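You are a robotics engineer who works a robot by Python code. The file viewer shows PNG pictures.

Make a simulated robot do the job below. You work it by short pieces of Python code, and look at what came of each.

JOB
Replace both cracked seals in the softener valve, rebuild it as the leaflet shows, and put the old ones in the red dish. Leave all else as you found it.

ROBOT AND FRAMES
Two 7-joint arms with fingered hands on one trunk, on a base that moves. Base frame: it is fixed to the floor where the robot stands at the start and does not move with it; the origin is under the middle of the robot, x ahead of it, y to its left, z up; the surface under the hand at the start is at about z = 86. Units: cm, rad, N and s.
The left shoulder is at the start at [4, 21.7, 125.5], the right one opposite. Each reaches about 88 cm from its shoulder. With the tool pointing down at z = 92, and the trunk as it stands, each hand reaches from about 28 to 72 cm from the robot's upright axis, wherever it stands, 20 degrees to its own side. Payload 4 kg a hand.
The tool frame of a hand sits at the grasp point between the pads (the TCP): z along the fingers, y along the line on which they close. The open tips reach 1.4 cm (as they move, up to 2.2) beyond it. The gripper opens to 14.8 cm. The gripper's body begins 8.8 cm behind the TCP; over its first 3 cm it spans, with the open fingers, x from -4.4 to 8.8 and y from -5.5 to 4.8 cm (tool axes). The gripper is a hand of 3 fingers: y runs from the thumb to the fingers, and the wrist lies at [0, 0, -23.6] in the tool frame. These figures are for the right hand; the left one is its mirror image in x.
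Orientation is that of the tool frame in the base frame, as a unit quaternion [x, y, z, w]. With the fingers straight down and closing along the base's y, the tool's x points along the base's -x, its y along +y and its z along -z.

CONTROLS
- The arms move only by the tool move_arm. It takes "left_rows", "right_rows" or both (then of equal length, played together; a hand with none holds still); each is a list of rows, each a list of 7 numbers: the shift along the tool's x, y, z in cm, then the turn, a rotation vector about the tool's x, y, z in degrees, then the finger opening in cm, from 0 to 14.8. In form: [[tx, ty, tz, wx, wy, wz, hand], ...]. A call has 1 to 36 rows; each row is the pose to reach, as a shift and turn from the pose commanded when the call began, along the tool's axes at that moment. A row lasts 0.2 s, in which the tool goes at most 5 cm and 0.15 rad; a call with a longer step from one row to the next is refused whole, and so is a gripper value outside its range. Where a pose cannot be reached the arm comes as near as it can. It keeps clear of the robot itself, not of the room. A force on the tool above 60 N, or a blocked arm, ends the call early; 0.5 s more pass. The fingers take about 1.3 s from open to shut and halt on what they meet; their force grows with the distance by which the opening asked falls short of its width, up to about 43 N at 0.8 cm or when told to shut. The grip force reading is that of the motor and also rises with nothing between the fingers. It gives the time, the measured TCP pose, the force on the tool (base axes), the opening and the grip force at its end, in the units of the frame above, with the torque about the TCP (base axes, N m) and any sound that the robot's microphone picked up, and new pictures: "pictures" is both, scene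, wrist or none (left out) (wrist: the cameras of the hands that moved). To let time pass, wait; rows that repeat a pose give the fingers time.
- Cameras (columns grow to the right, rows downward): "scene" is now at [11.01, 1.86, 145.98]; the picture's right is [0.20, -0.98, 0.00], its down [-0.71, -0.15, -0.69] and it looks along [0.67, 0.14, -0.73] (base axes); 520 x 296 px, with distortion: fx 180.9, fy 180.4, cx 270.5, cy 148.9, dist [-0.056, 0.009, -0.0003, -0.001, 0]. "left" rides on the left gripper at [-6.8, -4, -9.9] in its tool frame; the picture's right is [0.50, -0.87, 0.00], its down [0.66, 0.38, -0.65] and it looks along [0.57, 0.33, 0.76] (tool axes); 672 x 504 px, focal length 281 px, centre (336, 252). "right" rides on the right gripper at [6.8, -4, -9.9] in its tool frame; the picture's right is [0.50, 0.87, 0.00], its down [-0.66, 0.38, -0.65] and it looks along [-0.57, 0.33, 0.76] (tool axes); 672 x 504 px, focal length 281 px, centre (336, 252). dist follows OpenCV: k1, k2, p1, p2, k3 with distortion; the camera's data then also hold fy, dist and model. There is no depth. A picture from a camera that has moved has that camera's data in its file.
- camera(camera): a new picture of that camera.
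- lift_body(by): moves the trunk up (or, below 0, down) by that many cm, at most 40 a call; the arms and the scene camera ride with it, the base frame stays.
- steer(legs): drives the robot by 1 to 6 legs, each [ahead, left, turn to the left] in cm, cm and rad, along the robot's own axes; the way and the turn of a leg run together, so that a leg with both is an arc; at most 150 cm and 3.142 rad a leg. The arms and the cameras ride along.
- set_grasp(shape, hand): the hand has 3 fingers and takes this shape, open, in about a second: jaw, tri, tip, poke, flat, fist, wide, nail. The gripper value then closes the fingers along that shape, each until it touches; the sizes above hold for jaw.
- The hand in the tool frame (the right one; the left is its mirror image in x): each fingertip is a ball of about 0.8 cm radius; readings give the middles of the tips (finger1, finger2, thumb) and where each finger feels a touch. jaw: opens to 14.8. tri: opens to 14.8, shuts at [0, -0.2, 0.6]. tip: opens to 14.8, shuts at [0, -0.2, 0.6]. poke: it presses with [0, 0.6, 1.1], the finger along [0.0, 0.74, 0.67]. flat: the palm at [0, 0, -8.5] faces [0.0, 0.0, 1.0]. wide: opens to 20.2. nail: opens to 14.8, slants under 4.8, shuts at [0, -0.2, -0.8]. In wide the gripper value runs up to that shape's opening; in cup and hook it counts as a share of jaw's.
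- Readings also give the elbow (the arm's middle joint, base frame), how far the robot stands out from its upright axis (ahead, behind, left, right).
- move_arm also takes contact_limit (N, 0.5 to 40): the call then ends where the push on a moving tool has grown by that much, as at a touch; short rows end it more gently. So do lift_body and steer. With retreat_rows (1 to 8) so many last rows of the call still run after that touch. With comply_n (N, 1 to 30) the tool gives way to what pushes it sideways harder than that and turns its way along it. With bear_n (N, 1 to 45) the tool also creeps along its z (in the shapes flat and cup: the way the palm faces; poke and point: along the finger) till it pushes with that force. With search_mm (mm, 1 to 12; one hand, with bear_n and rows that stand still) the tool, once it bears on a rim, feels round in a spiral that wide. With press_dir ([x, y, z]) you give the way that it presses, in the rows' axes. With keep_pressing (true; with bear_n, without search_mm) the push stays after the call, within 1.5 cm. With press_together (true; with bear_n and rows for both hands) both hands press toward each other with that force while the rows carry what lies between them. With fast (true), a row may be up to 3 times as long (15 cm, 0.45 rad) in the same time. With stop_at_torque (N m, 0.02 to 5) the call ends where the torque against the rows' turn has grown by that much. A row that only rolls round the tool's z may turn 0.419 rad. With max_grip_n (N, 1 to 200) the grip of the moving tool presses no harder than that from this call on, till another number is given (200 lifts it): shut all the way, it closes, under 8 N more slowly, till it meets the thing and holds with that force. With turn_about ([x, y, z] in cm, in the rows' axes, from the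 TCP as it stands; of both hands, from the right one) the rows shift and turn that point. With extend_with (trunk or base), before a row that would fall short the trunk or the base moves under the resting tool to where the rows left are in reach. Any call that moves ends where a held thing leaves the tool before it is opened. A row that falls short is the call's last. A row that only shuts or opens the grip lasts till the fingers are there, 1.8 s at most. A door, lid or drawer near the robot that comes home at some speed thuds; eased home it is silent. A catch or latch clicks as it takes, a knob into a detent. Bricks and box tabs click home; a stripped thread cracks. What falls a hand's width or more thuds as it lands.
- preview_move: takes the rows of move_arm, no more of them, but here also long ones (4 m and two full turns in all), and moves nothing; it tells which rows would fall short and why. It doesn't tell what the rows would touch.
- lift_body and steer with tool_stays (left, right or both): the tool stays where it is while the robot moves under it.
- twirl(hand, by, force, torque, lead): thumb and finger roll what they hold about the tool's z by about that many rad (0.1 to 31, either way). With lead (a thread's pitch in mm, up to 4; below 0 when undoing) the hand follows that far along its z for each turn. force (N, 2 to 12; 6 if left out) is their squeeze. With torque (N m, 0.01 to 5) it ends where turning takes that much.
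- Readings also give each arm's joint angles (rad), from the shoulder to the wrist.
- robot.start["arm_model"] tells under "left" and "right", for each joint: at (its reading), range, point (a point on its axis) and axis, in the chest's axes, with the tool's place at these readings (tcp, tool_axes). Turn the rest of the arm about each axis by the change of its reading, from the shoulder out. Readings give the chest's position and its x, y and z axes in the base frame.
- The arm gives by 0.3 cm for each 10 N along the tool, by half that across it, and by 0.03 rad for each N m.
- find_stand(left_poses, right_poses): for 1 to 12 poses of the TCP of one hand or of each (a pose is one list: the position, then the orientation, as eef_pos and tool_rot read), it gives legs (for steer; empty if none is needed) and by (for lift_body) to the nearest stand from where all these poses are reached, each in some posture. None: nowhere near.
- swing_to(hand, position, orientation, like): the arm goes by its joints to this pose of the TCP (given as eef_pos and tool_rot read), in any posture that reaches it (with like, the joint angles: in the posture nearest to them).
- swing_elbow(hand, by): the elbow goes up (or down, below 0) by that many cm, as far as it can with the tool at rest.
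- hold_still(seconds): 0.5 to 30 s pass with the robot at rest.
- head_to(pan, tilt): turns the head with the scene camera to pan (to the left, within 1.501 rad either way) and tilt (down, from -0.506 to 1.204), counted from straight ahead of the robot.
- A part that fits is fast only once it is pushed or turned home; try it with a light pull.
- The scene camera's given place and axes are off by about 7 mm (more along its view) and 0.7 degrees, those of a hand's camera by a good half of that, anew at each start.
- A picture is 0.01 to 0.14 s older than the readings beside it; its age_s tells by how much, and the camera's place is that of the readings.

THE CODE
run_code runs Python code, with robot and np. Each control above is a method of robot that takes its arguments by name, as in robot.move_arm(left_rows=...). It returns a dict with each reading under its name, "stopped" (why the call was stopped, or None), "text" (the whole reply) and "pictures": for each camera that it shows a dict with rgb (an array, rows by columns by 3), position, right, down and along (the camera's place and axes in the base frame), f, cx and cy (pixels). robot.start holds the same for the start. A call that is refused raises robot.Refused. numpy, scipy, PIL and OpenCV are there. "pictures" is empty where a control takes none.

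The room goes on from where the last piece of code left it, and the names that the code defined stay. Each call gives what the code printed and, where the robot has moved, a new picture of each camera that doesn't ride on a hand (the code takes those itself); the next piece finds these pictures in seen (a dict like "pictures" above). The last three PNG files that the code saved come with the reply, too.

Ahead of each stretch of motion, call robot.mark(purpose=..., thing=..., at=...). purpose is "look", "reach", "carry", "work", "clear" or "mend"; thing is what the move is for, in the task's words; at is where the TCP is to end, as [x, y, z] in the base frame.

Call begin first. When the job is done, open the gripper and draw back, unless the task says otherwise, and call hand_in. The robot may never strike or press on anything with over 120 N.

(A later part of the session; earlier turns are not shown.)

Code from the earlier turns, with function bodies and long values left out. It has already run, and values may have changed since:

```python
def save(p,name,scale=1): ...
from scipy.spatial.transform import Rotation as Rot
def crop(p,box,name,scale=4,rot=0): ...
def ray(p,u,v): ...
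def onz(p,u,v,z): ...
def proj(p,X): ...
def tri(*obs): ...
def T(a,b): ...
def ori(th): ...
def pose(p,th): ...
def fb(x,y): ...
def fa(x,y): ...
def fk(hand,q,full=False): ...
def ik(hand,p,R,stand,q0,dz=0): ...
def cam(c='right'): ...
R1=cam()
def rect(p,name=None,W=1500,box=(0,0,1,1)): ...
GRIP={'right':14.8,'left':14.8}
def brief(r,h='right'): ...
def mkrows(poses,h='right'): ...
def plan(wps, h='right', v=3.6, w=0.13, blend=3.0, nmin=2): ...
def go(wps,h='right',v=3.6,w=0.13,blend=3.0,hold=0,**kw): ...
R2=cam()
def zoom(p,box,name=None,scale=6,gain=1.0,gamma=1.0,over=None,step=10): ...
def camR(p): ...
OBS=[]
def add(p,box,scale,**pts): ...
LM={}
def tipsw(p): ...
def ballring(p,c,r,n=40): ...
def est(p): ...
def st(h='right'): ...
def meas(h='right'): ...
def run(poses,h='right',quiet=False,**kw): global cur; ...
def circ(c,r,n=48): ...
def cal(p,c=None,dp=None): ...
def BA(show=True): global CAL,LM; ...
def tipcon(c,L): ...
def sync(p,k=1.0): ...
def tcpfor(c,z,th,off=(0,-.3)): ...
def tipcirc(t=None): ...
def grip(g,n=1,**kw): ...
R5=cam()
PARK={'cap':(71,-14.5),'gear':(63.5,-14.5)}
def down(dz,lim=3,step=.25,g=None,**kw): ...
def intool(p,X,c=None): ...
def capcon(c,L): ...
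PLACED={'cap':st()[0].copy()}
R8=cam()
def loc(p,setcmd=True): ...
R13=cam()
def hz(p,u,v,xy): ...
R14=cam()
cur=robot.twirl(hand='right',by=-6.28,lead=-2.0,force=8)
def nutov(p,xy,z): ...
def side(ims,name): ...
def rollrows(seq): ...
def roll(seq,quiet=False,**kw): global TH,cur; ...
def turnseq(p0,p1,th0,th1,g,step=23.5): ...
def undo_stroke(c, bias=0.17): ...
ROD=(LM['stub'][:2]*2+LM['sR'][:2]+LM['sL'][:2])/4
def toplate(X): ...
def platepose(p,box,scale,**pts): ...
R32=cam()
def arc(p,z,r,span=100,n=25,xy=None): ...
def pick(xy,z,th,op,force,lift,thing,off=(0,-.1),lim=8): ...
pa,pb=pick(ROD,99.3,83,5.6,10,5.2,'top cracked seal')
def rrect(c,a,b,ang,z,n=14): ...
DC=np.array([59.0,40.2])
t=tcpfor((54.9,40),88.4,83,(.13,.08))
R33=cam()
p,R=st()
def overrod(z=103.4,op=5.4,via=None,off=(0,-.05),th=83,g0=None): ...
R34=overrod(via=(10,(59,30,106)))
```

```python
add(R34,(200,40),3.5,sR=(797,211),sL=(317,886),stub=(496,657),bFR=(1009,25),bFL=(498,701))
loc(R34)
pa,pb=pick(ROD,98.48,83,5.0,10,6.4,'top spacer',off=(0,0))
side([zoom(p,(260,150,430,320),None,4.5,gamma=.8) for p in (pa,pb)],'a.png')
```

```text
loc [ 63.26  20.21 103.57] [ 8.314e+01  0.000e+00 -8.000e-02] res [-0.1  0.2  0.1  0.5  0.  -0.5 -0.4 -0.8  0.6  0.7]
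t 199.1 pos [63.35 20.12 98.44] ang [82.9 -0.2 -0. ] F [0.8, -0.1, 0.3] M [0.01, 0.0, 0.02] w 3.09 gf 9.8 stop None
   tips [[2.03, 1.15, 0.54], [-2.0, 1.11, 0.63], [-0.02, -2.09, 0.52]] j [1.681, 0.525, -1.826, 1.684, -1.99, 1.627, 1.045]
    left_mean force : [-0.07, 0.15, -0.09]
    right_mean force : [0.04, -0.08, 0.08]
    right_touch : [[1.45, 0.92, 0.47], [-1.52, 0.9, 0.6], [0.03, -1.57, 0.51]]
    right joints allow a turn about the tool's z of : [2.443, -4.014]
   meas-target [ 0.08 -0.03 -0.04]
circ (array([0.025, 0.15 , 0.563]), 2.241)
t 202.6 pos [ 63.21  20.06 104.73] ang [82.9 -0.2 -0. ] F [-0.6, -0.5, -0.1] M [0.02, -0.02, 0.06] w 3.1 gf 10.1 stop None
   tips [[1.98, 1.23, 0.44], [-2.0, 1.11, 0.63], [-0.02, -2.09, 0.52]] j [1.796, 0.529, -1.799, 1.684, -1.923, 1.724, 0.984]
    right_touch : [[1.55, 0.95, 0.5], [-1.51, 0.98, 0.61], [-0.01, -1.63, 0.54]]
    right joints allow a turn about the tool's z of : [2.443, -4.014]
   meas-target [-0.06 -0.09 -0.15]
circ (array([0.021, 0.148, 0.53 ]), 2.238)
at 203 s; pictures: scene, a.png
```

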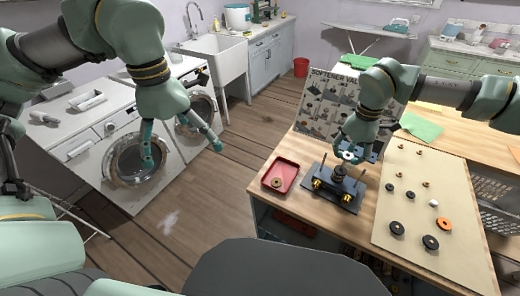

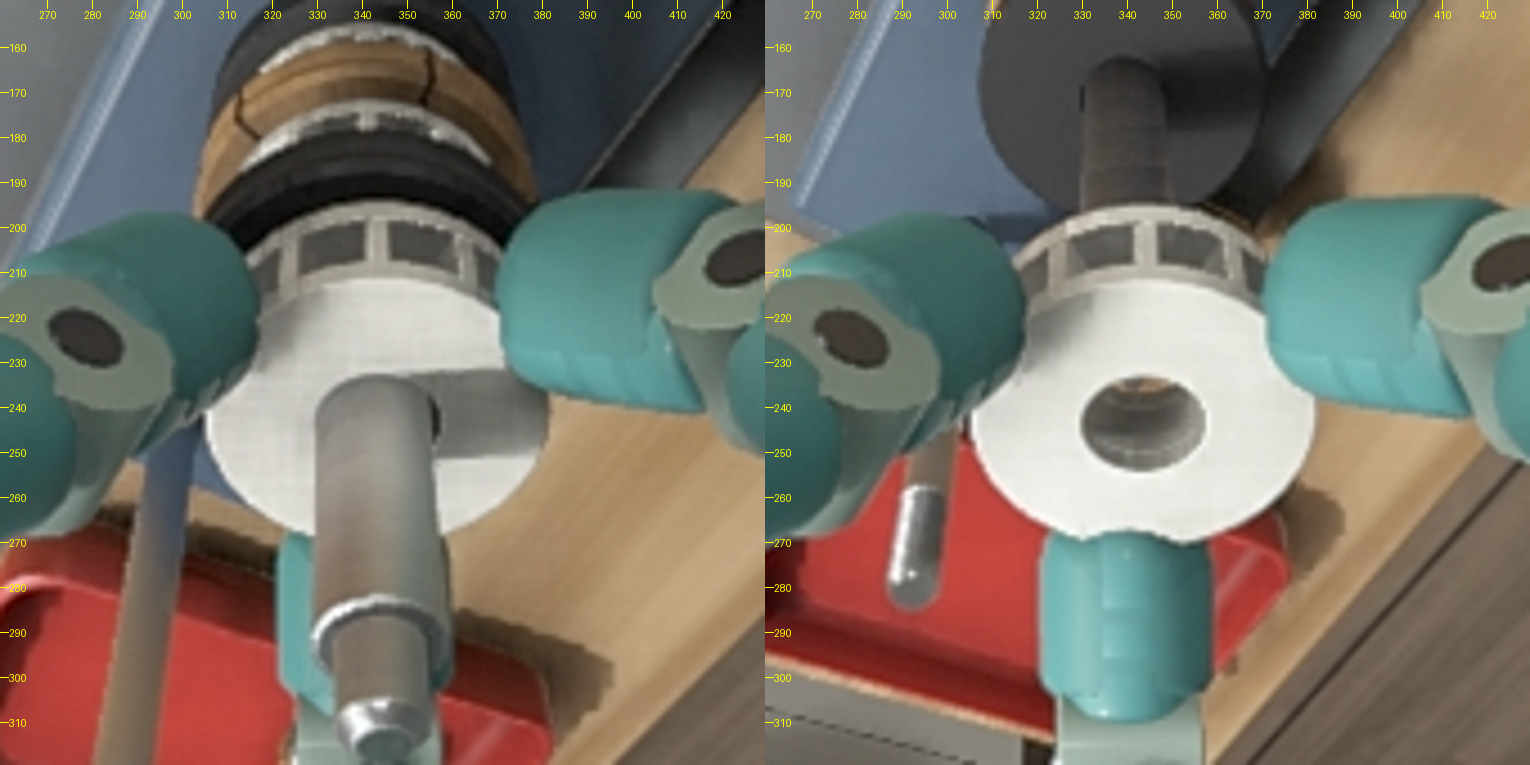

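```python
sync(pb,.6)
def tomat(key,xy,z,off,thing,th=83,above=.8,ref=None):
    PARK[key]=xy;t=tcpfor(xy,z,th,off)
    robot.mark(purpose='carry',thing=thing,at=list(t))
    go([((63,6,105.8),th,0),(t+[0,0,7],th,0),(t+[0,0,above],th,0)],blend=6,v=3.8,quiet=True)
    q=cam();sync(q,.7)
    down(above+.6,2.5)
    q2=cam();sync(q2,.5);PLACED[key]=st()[0].copy();return q,q2
q,q2=tomat('sp1',(63,-7.5),88.35,(.02,.15),'top spacer')
save(q2,'a.png',2)
```

```text
t 207.0 pos [63.23 -7.57 88.56] ang [83.  0. -0.] F [0.0, -0.7, -0.4] M [0.01, -0.04, 0.03] w 3.08 gf 9.2 stop stopped in row 5 (right hand): the force on the tool changed by as much as was asked; the commanded pose now lies on the row's line, as far along as the tool got
   tips [[1.98, 1.23, 0.44], [-2.0, 1.05, 0.48], [-0.02, -2.09, 0.52]] j [1.571, 1.136, -1.991, 1.772, -2.049, 1.365, 0.66]
    right_touch : [[1.5, 0.96, 0.42], [-1.55, 1.06, 0.49], [0.06, -1.56, 0.52]]
    right joints allow a turn about the tool's z of : [2.443, -3.665]
    stopped in row 5 (right hand) : the force on the tool changed by as much as was asked; the commanded pose now lies on the row's line, as far along as the tool got
   meas-target [-0.   -0.03  0.8 ]
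at 207 s; pictures: scene, a.png
```

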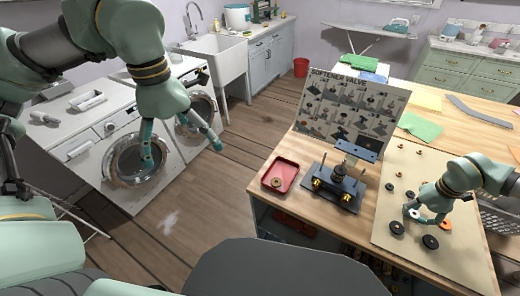

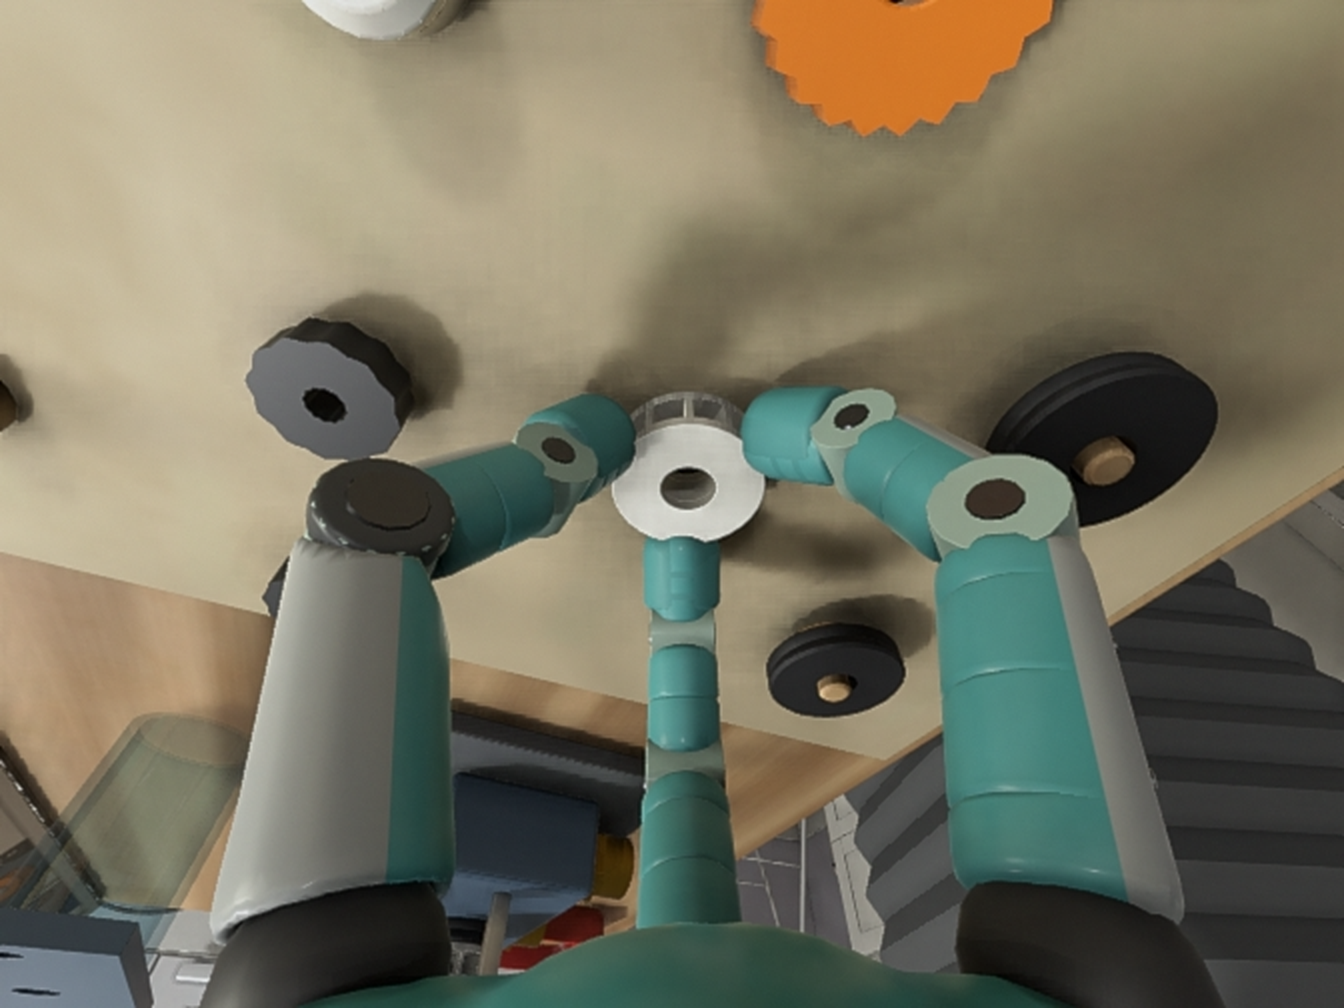

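```python
add(q2,(0,0),2,nA=(834,690),nB=(1108,465))
p,R=st()
robot.mark(purpose='clear',thing='top spacer',at=list(p+[0,0,5]))
grip(4.6,quiet=True)
robot.mark(purpose='reach',thing='sound third seal',at=list(tcpfor(ROD,97.08,83,(0,0))))
R35=overrod(z=101,op=5.8,via=(7,(63,6,106.5)),off=(0,0))
zoom(R35,(200,40,520,360),'a.png',3.5,step=20,over=[proj(cal(R35),np.array([LM[k] for k in('sR','sL','stub','bFR','bFL')])),proj(cal(R35),circ(np.r_[ROD,96.9],2.15))])
```

```text
t 212.7 pos [ 63.2   20.14 101.05] ang [82.9 -0.2 -0. ] F [-0.3, 0.6, 0.2] M [0.02, -0.02, 0.02] w 5.81 gf 0.0 stop None
   tips [[3.16, 1.75, 0.63], [-3.21, 1.82, 0.63], [-0.01, -3.63, 0.55]] j [1.721, 0.529, -1.801, 1.688, -1.972, 1.681, 1.019]
    right joints allow a turn about the tool's z of : [2.443, -4.014]
   meas-target [-0.07 -0.01  0.05]
at 213 s; pictures: scene, a.png
```

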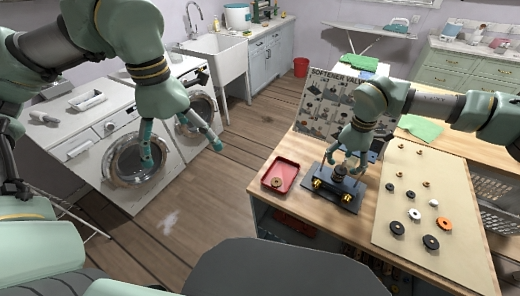

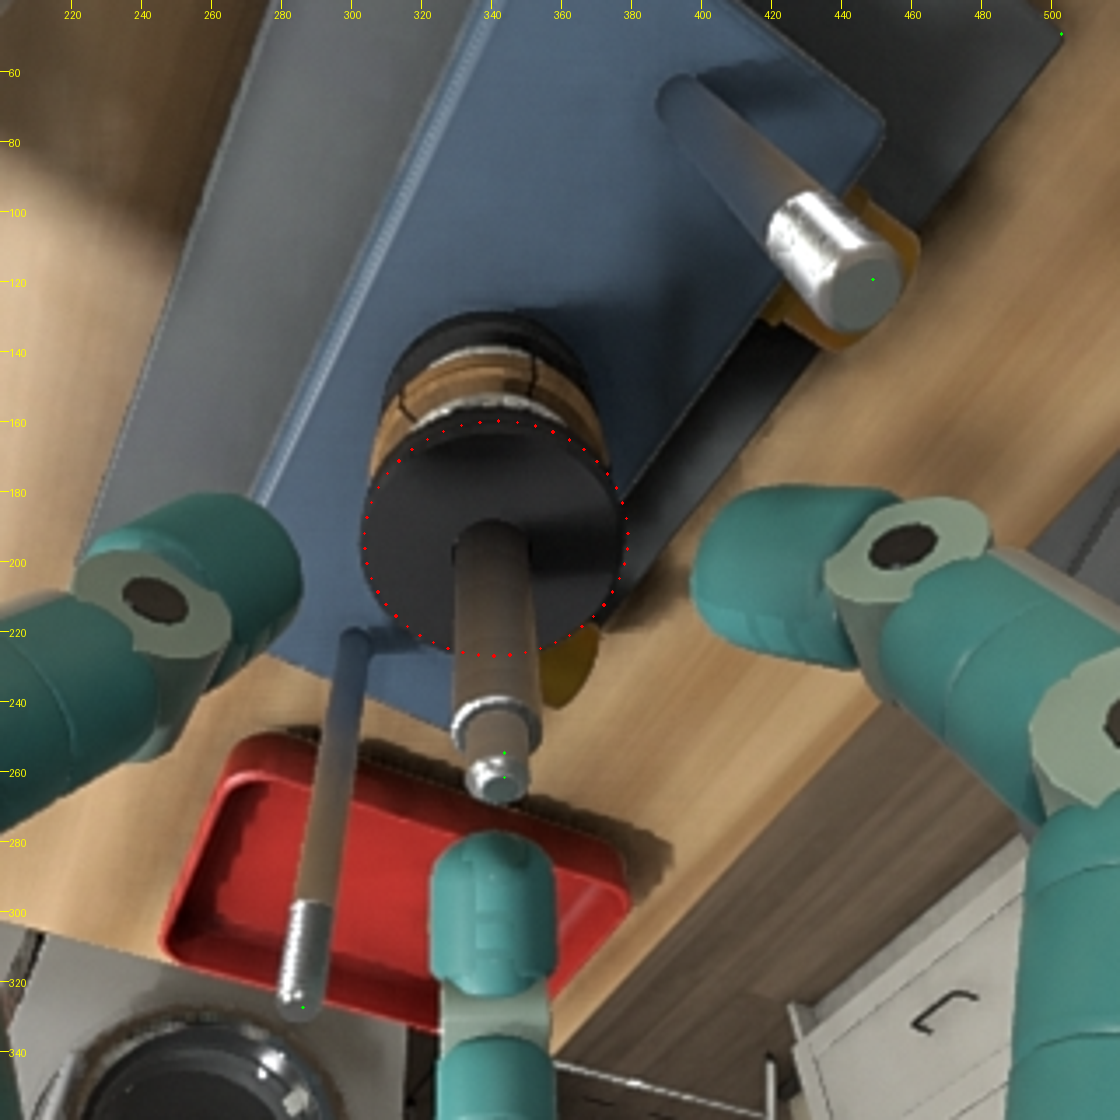

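```python
add(R35,(200,40),3.5,sR=(866,290),sL=(299,1009),stub=(498,785),bFR=(1063,41))
loc(R35)
pa,pb=pick(ROD,97.1,83,5.6,10,7.5,'sound third seal',off=(0,0))
side([zoom(p,(260,150,430,320),None,4.5,gamma=.7) for p in (pa,pb)],'a.png')
```

```text
loc [ 63.28  20.14 101.02] [83.06 -0.15 -0.1 ] res [-0.   0.   0.1  0.6  0.4 -0.3 -0.7 -0.4]
t 215.3 pos [63.3  20.14 97.2 ] ang [82.9 -0.2 -0. ] F [-0.5, 0.8, -0.1] M [-0.01, 0.01, -0.02] w 3.96 gf 7.3 stop None
   tips [[2.38, 1.38, 0.62], [-2.35, 1.26, 0.61], [-0.01, -2.7, 0.48]] j [1.648, 0.525, -1.815, 1.681, -2.016, 1.621, 1.051]
    left_mean force : [0.02, -0.02, 0.27]
    right_mean force : [0.15, -0.13, 0.04]
    right_touch : [[1.91, 1.2, 0.66], [-1.85, 1.06, 0.55], [0.01, -2.14, 0.49]]
    right joints allow a turn about the tool's z of : [2.443, -4.014]
   meas-target [ 0.03 -0.01  0.1 ]
circ (array([0.048, 0.006, 0.57 ]), 2.706)
t 219.1 pos [ 63.17  20.32 104.68] ang [82.9 -0.2 -0. ] F [-0.8, -0.5, -0.3] M [0.02, 0.01, 0.0] w 3.84 gf 7.0 stop None
   tips [[2.38, 1.38, 0.62], [-2.35, 1.26, 0.61], [-0.03, -2.68, 0.59]] j [1.787, 0.529, -1.785, 1.682, -1.936, 1.74, 0.981]
    right_touch : [[1.95, 1.16, 0.62], [-1.79, 1.1, 0.64], [0.03, -2.02, 0.61]]
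    right joints allow a turn about the tool's z of : [2.443, -4.014]
   meas-target [-0.1   0.17  0.08]
circ (array([0.048, 0.019, 0.607]), 2.7)
at 219 s; pictures: scene, a.png
```

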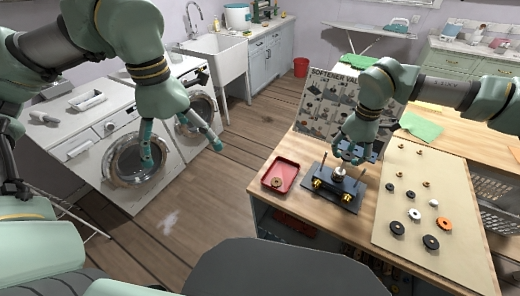

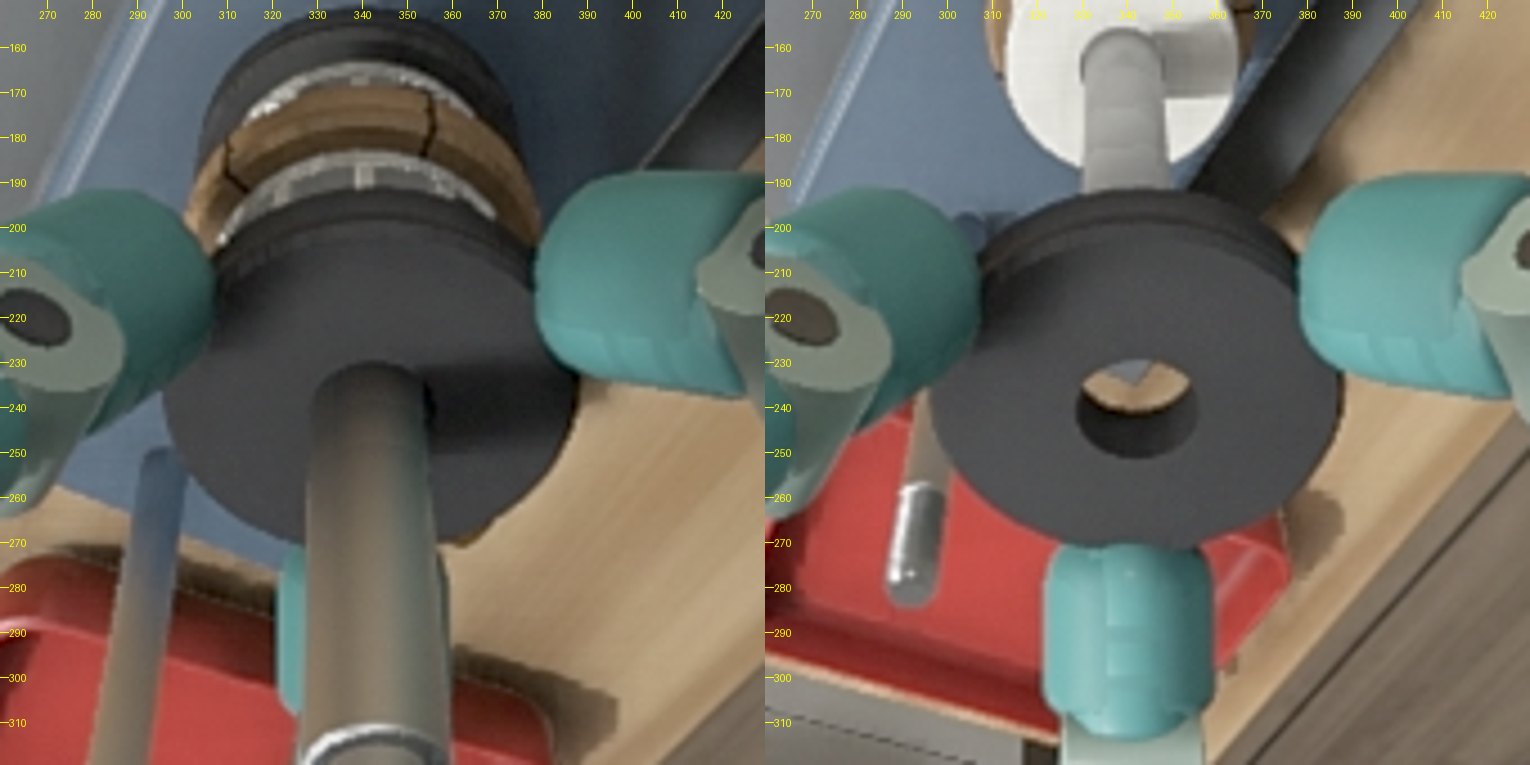

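```python
sync(pb,.6)
SP1=(PLACED['sp1']+ori(83).apply([.02,.15,0]))[:2];print(SP1)
q,q2=tomat('s3',SP1,89.35,(.05,.02),'sound third seal')
zoom(q,(240,130,440,330),'a.png',4,gamma=.8,over=[proj(cal(q),circ(np.r_[SP1,88.3],1.8)),proj(cal(q),circ(np.r_[SP1,86.8],1.8))])
```

```text
[63.07901565 -7.57077325]
t 224.2 pos [63.05 -7.41 89.48] ang [82.9  0.  -0. ] F [0.2, 0.5, 0.6] M [-0.03, 0.02, -0.01] w 3.85 gf 8.4 stop stopped in row 5 (right hand): the force on the tool changed by as much as was asked; the commanded pose now lies on the row's line, as far along as the tool got
   tips [[2.38, 1.38, 0.62], [-2.35, 1.26, 0.61], [0.06, -2.59, 0.6]] j [1.557, 1.147, -1.95, 1.787, -2.068, 1.405, 0.651]
    right_touch : [[1.8, 1.25, 0.61], [-1.78, 1.07, 0.67], [0.03, -2.07, 0.61]]
    right joints allow a turn about the tool's z of : [2.443, -3.665]
    stopped in row 5 (right hand) : the force on the tool changed by as much as was asked; the commanded pose now lies on the row's line, as far along as the tool got
   meas-target [0.01 0.03 0.71]
at 224 s; pictures: scene, a.png
```

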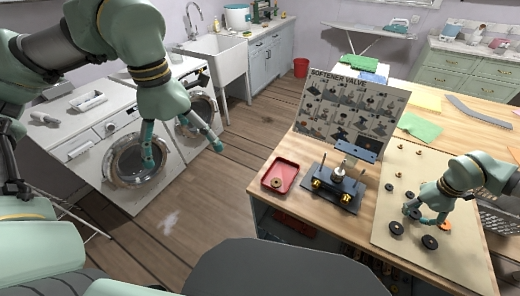

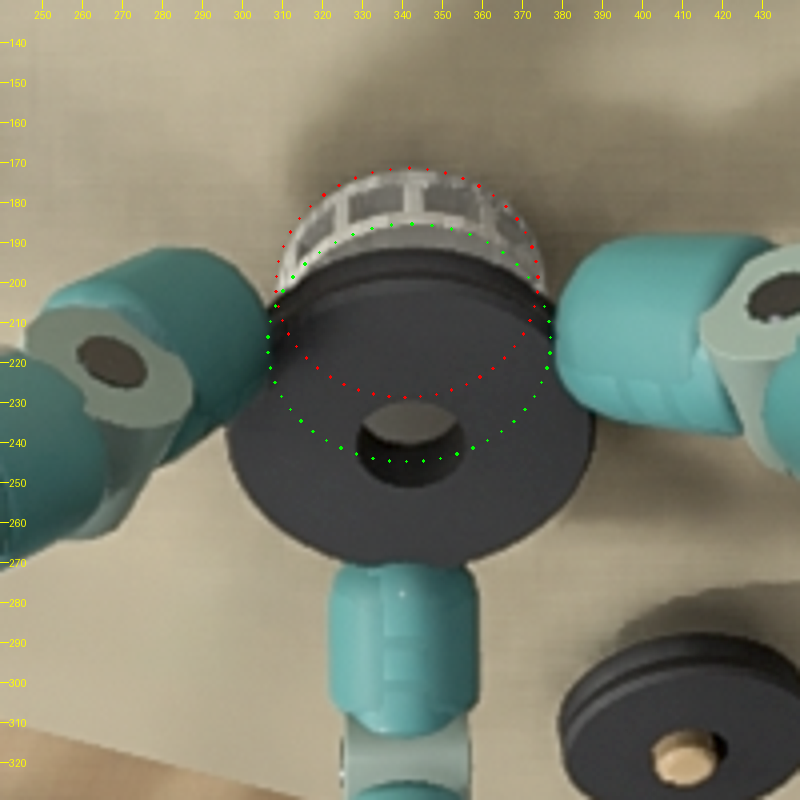

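```python
p,R=st()
robot.mark(purpose='clear',thing='sound third seal',at=list(p+[0,0,5]))
grip(5.3,quiet=True)
robot.mark(purpose='reach',thing='middle spacer',at=list(tcpfor(ROD,96.2,83,(0,0))))
R36=overrod(z=99,op=5.2,via=(7,(63,6,106.5)),off=(0,0))
zoom(R36,(200,40,520,390),'a.png',3.2,step=20,over=[proj(cal(R36),np.array([LM[k] for k in('sR','sL','stub','bFR')])),proj(cal(R36),circ(np.r_[ROD,96.15],1.8))])
```

```text
t 229.4 pos [63.24 19.99 98.91] ang [82.9 -0.2 -0. ] F [-0.6, -0.2, 0.0] M [0.02, 0.0, 0.0] w 5.2 gf 0.0 stop None
   tips [[2.95, 1.75, 0.56], [-2.95, 1.72, 0.61], [0.05, -3.47, 0.58]] j [1.656, 0.534, -1.78, 1.688, -2.026, 1.672, 1.026]
    right joints allow a turn about the tool's z of : [2.443, -4.014]
   meas-target [-0.03 -0.16 -0.09]
at 229 s; pictures: scene, a.png
```

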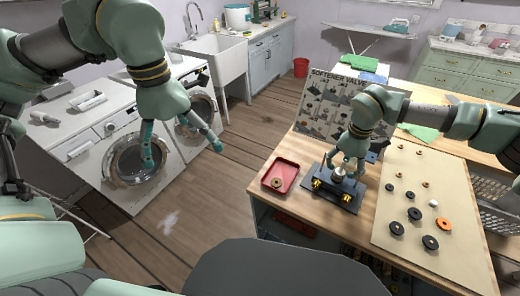

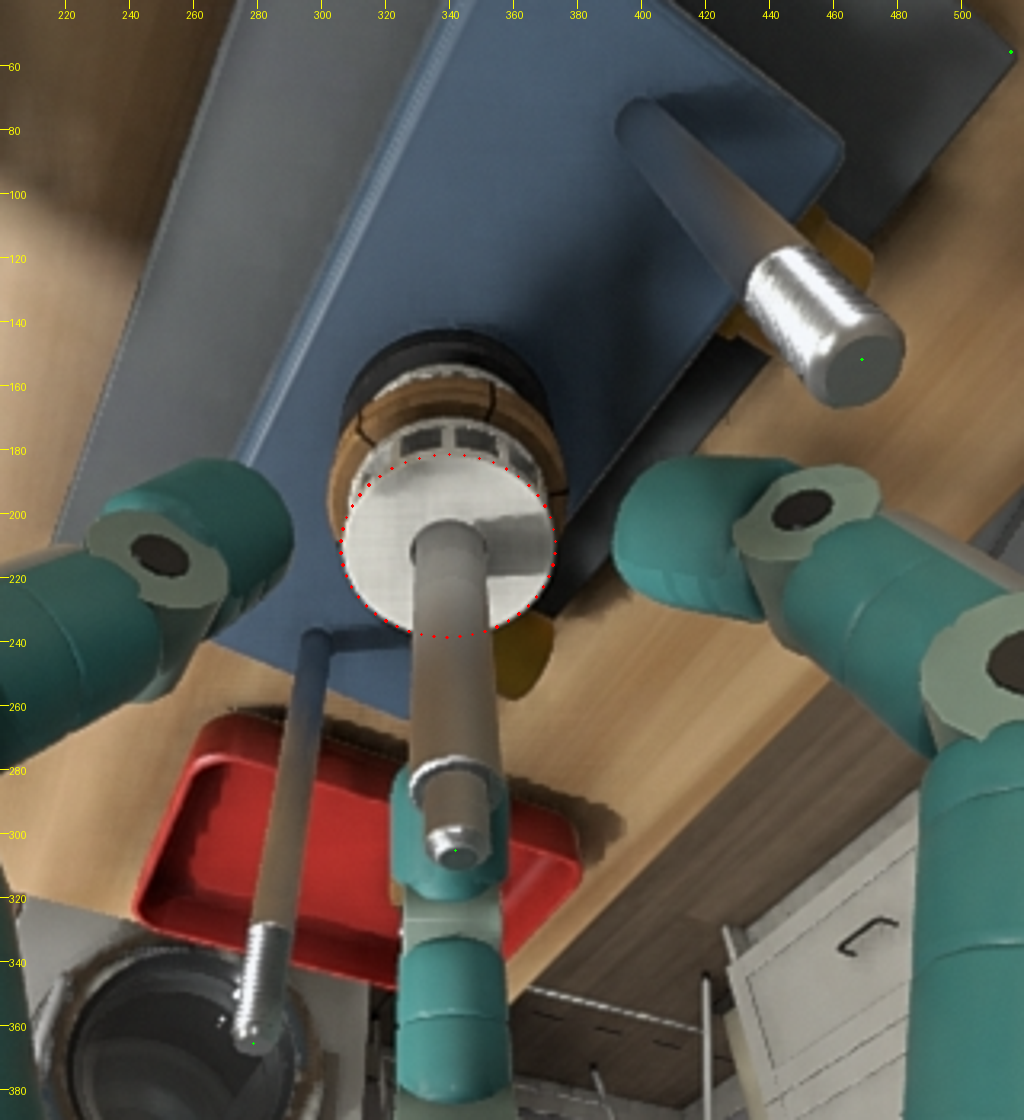

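```python
add(R36,(200,40),3.2,sR=(859,370),sL=(254,1044),stub=(457,857),bFR=(1016,57))
OBS[:]=[o for o in OBS if not(o[0]=='stub' and any(o[1] is x for x in (R5,R8,R13,R14)))]
BA();ROD=(LM['stub'][:2]*2+LM['sR'][:2]+LM['sL'][:2])/4;print(ROD)
loc(R36)
pa,pb=pick(ROD,96.22,83,5.0,10,8.7,'middle spacer',off=(0,0))
side([zoom(p,(260,150,430,320),None,4.5,gamma=.8) for p in (pa,pb)],'a.png')
```

```text
cal [ 0.1779 -0.4021 -0.0132 -0.0021  0.0013  0.0056 -0.0035] sd [0.0349 0.0299 0.2978 0.0013 0.0012 0.0013 0.0021] rms px 0.330169703761083
dp [[-0.11, -0.04, -0.05], [-0.05, 0.0, 0.04], [-0.03, 0.01, 0.0], [0.02, 0.02, 0.01], [0.03, -0.02, 0.01], [0.05, 0.1, 0.04], [0.09, -0.02, -0.01], [-0.0, -0.02, -0.03], [0.02, 0.13, -0.03], [0.01, 0.02, 0.06], [0.03, 0.0, 0.0], [-0.02, 0.01, -0.03], [-0.02, -0.08, -0.0], [-0.05, -0.04, 0.01], [0.0, -0.0, 0.06], [-0.07, 0.12, 0.02], [-0.03, -0.06, -0.04], [0.04, 0.0, -0.01], [-0.01, -0.05, -0.02], [0.05, -0.03, -0.02]]
bBR [68.75  8.51 87.18] [[-0.1, 0.0], [-0.6, 0.2], [0.3, -0.4], [-0.0, -0.2], [0.0, -0.2], [0.4, -1.2], [0.1, -0.1], [0.3, 0.4]]
bFL [57.76 31.86 87.12] [[-0.0, -0.1], [0.3, -0.0], [-0.1, 0.0], [-0.1, -0.1], [-0.3, -0.2], [-0.1, 0.1], [-0.2, 0.3], [0.2, 0.2]]
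bFR [55.06 10.19 87.2 ] [[-0.5, -0.2], [0.2, 0.1], [0.5, 0.1], [0.4, 0.6], [-0.2, -0.0], [-0.3, 0.1], [0.2, -0.5], [-0.0, -0.3], [-0.2, -0.1]]
cap [ 63.25  20.16 103.19] [[-0.6, -0.4], [0.2, -0.6], [0.6, -0.4], [0.2, 0.6], [-0.2, 0.0]]
kBR [65.68 12.03 91.2 ] [[-0.2, -0.2], [-0.4, 0.1], [-0.4, -0.0], [-0.1, 0.2]]
kFL [60.85 28.39 91.13] [[-0.1, 0.4], [0.4, -0.4], [0.3, -0.3], [-0.2, -0.1], [-0.4, 1.0], [-0.3, -0.4]]
nA [55.51 -1.88 88.85] [[-0.2, 0.3], [-0.3, -0.2], [-0.0, 0.3]]
nB [ 55.12 -11.91  88.84] [[-0.4, 0.5], [0.1, 0.2], [-0.1, -0.3]]
pBL [ 67.    27.64 100.1 ] [[-0.1, 0.2], [0.2, 0.4], [-0.1, 0.8], [-0.0, 0.3], [0.6, -0.6]]
pBR [ 65.05  12.15 100.08] [[0.2, 0.1], [-0.2, -0.1], [-0.3, 0.4], [0.2, 0.1], [0.0, -0.2]]
pFL [ 61.48  28.27 100.06] [[0.4, 0.0], [0.6, 0.9], [-0.0, 0.0], [-0.0, 0.3], [0.2, -1.1], [0.1, 0.5], [-0.2, 0.3], [0.2, -1.0], [-0.1, 0.1]]
pFR [ 59.56  12.88 100.06] [[0.1, -0.4], [0.1, -0.1], [0.9, -0.3], [-0.8, 0.6], [-0.1, -0.1], [-0.5, 0.1], [0.4, -0.6], [-0.3, 0.3]]
peg1 [79.48 -2.82 88.82] [[-0.1, 0.5], [0.1, 0.4], [-0.2, -0.2]]
peg2 [ 79.21 -12.66  88.68] [[0.3, 0.1], [0.1, -0.1]]
sL [ 64.05  26.51 101.81] [[-0.6, -0.4], [-0.0, 0.2], [0.1, -0.0], [-0.3, -0.1], [0.3, 0.1], [0.5, 0.0], [-0.4, -0.4], [0.3, 0.4], [-0.4, -0.5], [0.1, -0.2], [-0.4, -0.2], [-0.5, 0.5], [0.1, 0.0], [0.3, -0.1], [0.0, 0.2], [0.1, 0.1]]
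sR [ 62.48  13.86 101.83] [[0.3, -0.0], [-0.0, -0.1], [-0.1, -0.0], [-0.2, -0.1], [-0.0, 0.4], [0.4, -0.2], [0.1, -0.1], [0.4, 0.0], [0.1, 0.1], [-0.2, 0.2], [0.7, -0.5], [0.1, 0.2], [-0.3, 0.3], [-0.3, -0.0], [0.2, -0.0]]
stub [ 63.27  20.17 102.38] [[0.1, -0.1], [0.0, 0.3], [-0.3, 0.5], [0.1, 0.0], [0.3, -0.3], [0.5, -0.1], [-0.3, -0.2]]
[63.2699051  20.18107517]
loc [63.32 19.99 98.87] [ 8.295e+01 -3.000e-02 -9.000e-02] res [ 0.1  0.   0.1  0.1 -0.3 -0.2 -0.2 -0. ]
t 231.8 pos [63.21 20.36 96.28] ang [82.9 -0.2 -0. ] F [0.5, -0.8, -0.6] M [0.03, -0.02, -0.02] w 3.17 gf 7.1 stop None
   tips [[2.09, 1.2, 0.63], [-1.9, 1.11, 0.56], [0.0, -2.3, 0.53]] j [1.606, 0.522, -1.789, 1.67, -2.054, 1.634, 1.047]
    left_mean force : [-0.07, 0.05, 0.05]
    right_mean force : [-0.08, -0.02, 0.05]
    right_touch : [[1.59, 1.07, 0.63], [-1.43, 0.95, 0.55], [0.03, -1.68, 0.56]]
    right joints allow a turn about the tool's z of : [2.443, -4.014]
   meas-target [-0.06  0.18  0.06]
circ (array([0.121, 0.002, 0.573]), 2.305)
t 236.0 pos [ 63.24  20.33 104.99] ang [82.9 -0.2 -0. ] F [-0.3, 0.4, -0.6] M [0.0, -0.04, 0.0] w 3.25 gf 7.4 stop None
   tips [[2.09, 1.2, 0.63], [-1.9, 1.11, 0.56], [0.0, -2.3, 0.53]] j [1.768, 0.531, -1.756, 1.681, -1.963, 1.77, 0.97]
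    right_touch : [[1.59, 0.97, 0.68], [-1.33, 0.89, 0.65], [0.01, -1.68, 0.53]]
    right joints allow a turn about the tool's z of : [2.443, -4.014]
   meas-target [-0.03  0.15  0.07]
circ (array([0.121, 0.002, 0.573]), 2.305)
at 236 s; pictures: scene, a.png
```

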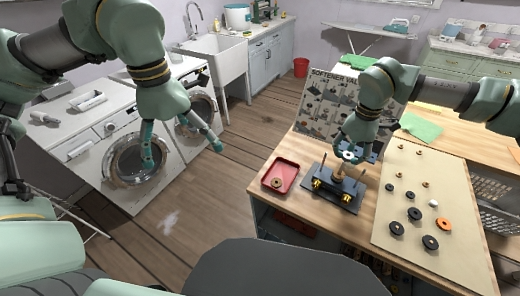

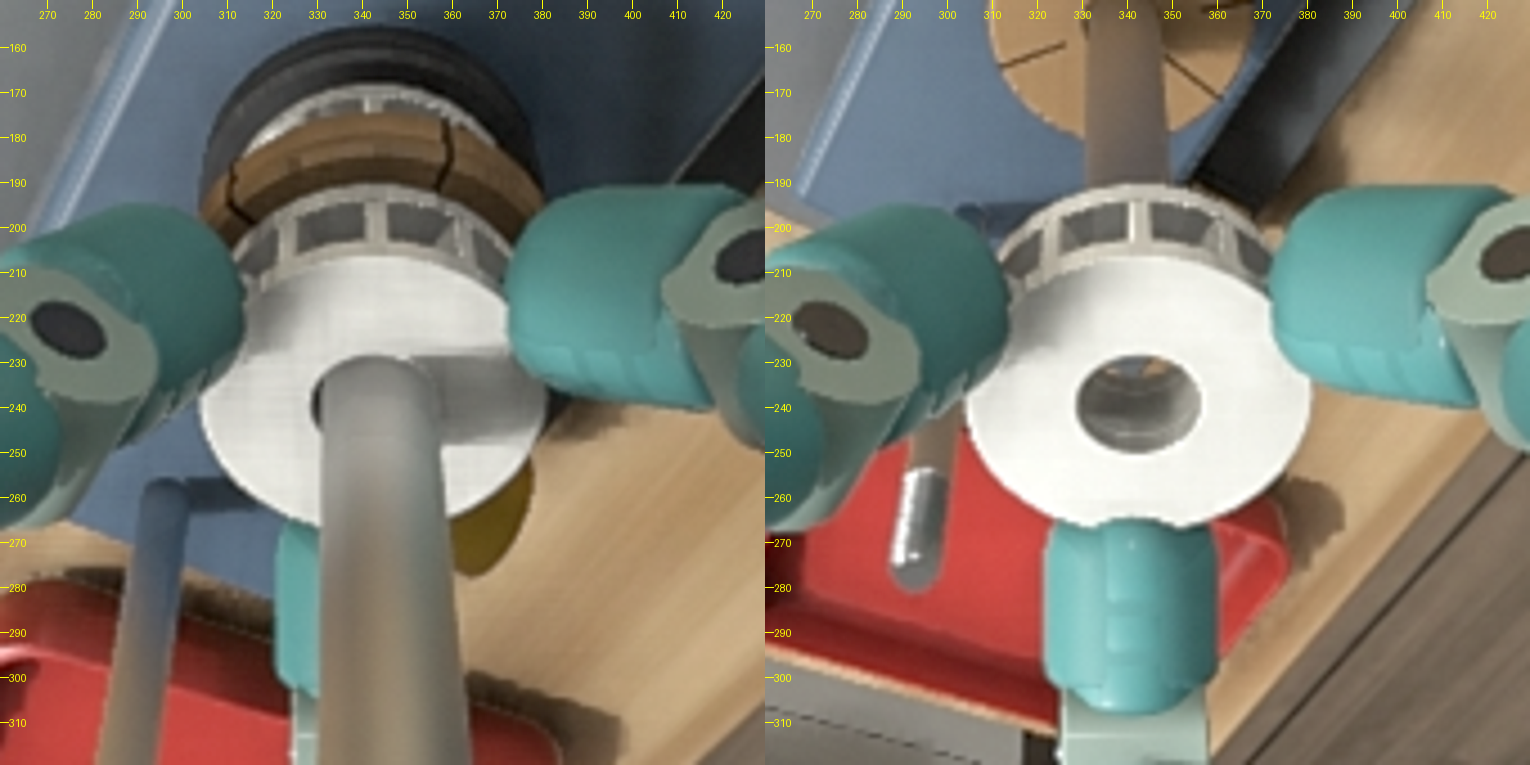

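```python
sync(pb,.6)
q,q2=tomat('sp2',(63,0.8),88.5,(.12,0),'middle spacer')
zoom(q2,(200,100,480,360),'b.png',3,gamma=.8)
assert cur['stopped']
p,R=st()
robot.mark(purpose='clear',thing='middle spacer',at=list(p+[0,0,5]))
grip(4.6,quiet=True)
robot.mark(purpose='reach',thing='lower cracked seal',at=list(tcpfor(ROD,94.8,83,(0,0))))
R37=overrod(z=97.5,op=5.8,via=(9,(63,5,106.8)),off=(0,0))
zoom(R37,(200,40,560,420),'a.png',3,step=20,over=[proj(cal(R37),np.array([LM[k] for k in('sR','sL','stub','bFR')])),proj(cal(R37),circ(np.r_[ROD,94.55],2.15))])
```

```text
t 240.8 pos [62.91  1.03 88.69] ang [82.9 -0.2 -0. ] F [0.4, -1.7, 0.5] M [0.0, 0.01, 0.0] w 3.31 gf 8.9 stop stopped in row 6 (right hand): the force on the tool changed by as much as was asked; the commanded pose now lies on the row's line, as far along as the tool got
   tips [[2.1, 1.17, 0.47], [-1.85, 1.1, 0.54], [0.0, -2.3, 0.53]] j [1.499, 0.97, -1.895, 1.812, -2.122, 1.431, 0.857]
    right_touch : [[1.61, 1.0, 0.48], [-1.26, 0.86, 0.46], [-0.02, -1.74, 0.46]]
    right joints allow a turn about the tool's z of : [2.269, -4.014]
    stopped in row 6 (right hand) : the force on the tool changed by as much as was asked; the commanded pose now lies on the row's line, as far along as the tool got
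   meas-target [-0.04  0.14  0.68]
t 245.6 pos [63.22 20.42 97.45] ang [82.9 -0.2 -0. ] F [-0.5, -0.6, 0.2] M [0.03, -0.04, 0.0] w 5.86 gf 0.0 stop None
   tips [[3.22, 1.76, 0.65], [-3.16, 1.91, 0.6], [-0.01, -3.73, 0.61]] j [1.627, 0.525, -1.782, 1.679, -2.046, 1.655, 1.038]
    right joints allow a turn about the tool's z of : [2.443, -4.014]
   meas-target [-0.05  0.24 -0.05]
at 246 s; pictures: scene, b.png, a.png
```

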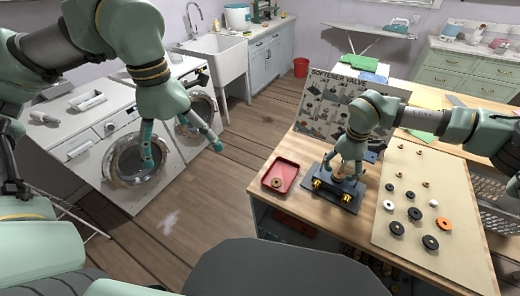

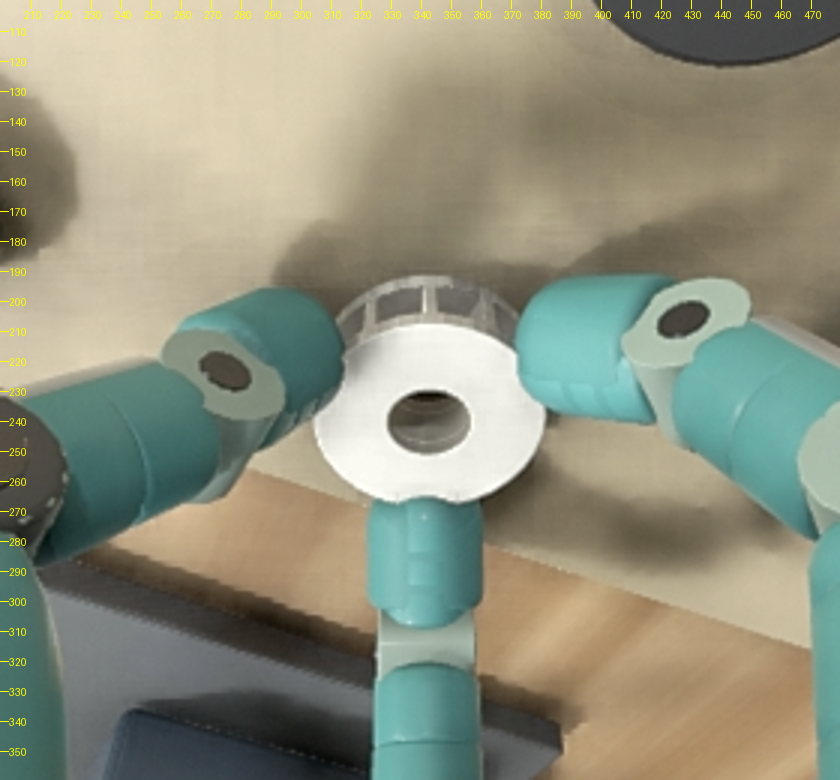

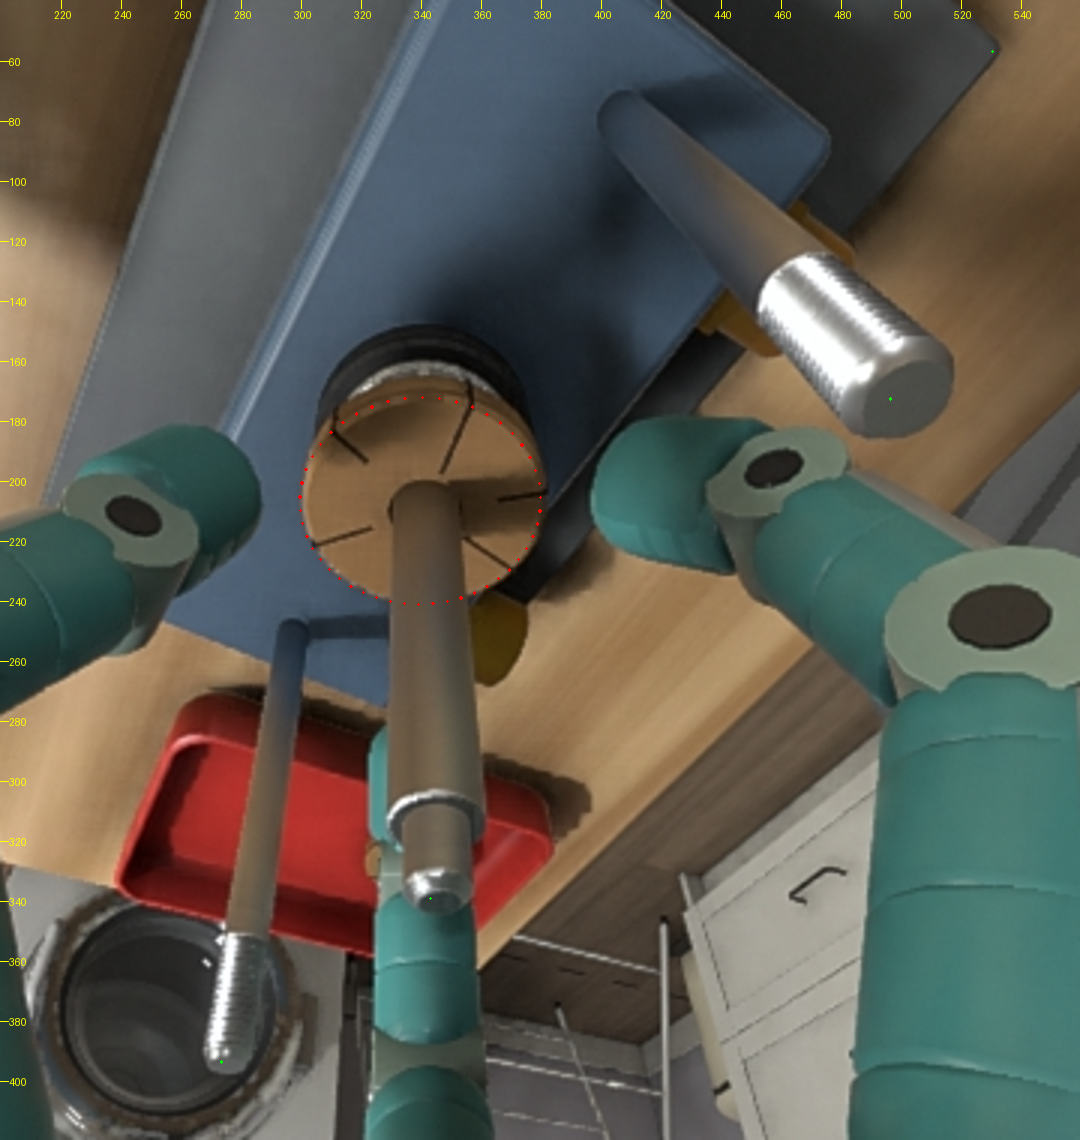

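```python
add(R37,(200,40),3,sR=(897,397),sL=(225,1063),stub=(439,901),bFR=(1000,48))
loc(R37)
def pick(xy,z,th,op,force,lift,thing,off=(0,0),lim=8,careful=False):
    t=tcpfor(xy,z,th,off)
    if careful:
        p=st()[0];n=int(np.ceil(np.linalg.norm(t-p)/.5));g0=GRIP['right']
        run([(p+(t-p)*(i+1)/n,ori(th),g0+(op-g0)*(i+1)/n) for i in range(n)],contact_limit=4,quiet=True)
        assert not cur['stopped'],cur['stopped']
    else: go([(t,th,op)],v=2.2,quiet=True)
    grip(0,max_grip_n=force);print('circ',tipcirc())
    pa=cam()
    if not lift: return pa,None
    p,R=st()
    robot.mark(purpose='work',thing=thing,at=list(p+[0,0,lift]))
    zs=[.25,.6]+list(np.linspace(1.1,lift,int(np.ceil((lift-1.1)/.5))+1))
    run([(p+[0,0,dz],R,0) for dz in zs],contact_limit=lim);print('circ',tipcirc())
    pb=cam()
    return pa,pb
pa,pb=pick(ROD,94.72,83,5.8,10,10,'lower cracked seal',careful=True)
side([zoom(p,(260,110,430,320),None,4.5,gamma=.8) for p in (pa,pb)],'a.png')
REF2=pa
```

```text
loc [63.28 20.22 97.38] [ 8.295e+01 -8.000e-02 -5.000e-02] res [ 0.9  0.2  0.2 -0.1 -1.1 -0.5 -0.8  0.2]
t 248.7 pos [63.23 20.17 94.54] ang [82.9 -0.2 -0. ] F [0.2, 0.0, 0.4] M [-0.01, 0.02, 0.03] w 3.92 gf 10.2 stop None
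   tips [[2.31, 1.25, 0.51], [-2.31, 1.32, 0.51], [-0.01, -2.72, 0.63]] j [1.576, 0.524, -1.792, 1.665, -2.073, 1.613, 1.054]
    left_mean force : [0.07, 0.22, -0.28]
    right_mean force : [0.21, -0.09, 0.0]
    right_touch : [[1.74, 1.19, 0.39], [-1.81, 1.16, 0.61], [-0.01, -2.03, 0.6]]
    right joints allow a turn about the tool's z of : [2.443, -4.014]
   meas-target [-0.04 -0.01 -0.18]
circ (array([-0.02 , -0.051,  0.55 ]), 2.669)
t 253.3 pos [ 63.15  20.26 104.67] ang [82.9 -0.2 -0. ] F [-0.2, 0.6, -0.2] M [0.04, 0.02, 0.01] w 3.95 gf 9.9 stop None
   tips [[2.35, 1.38, 0.54], [-2.32, 1.47, 0.55], [0.01, -2.54, 0.44]] j [1.763, 0.532, -1.752, 1.682, -1.969, 1.77, 0.969]
    right_touch : [[1.87, 1.2, 0.5], [-1.81, 1.2, 0.6], [0.01, -2.11, 0.44]]
    right joints allow a turn about the tool's z of : [2.443, -4.014]
   meas-target [-0.12  0.08 -0.05]
circ (array([-0.01,  0.13,  0.51]), 2.67)
at 253 s; pictures: scene, a.png
```

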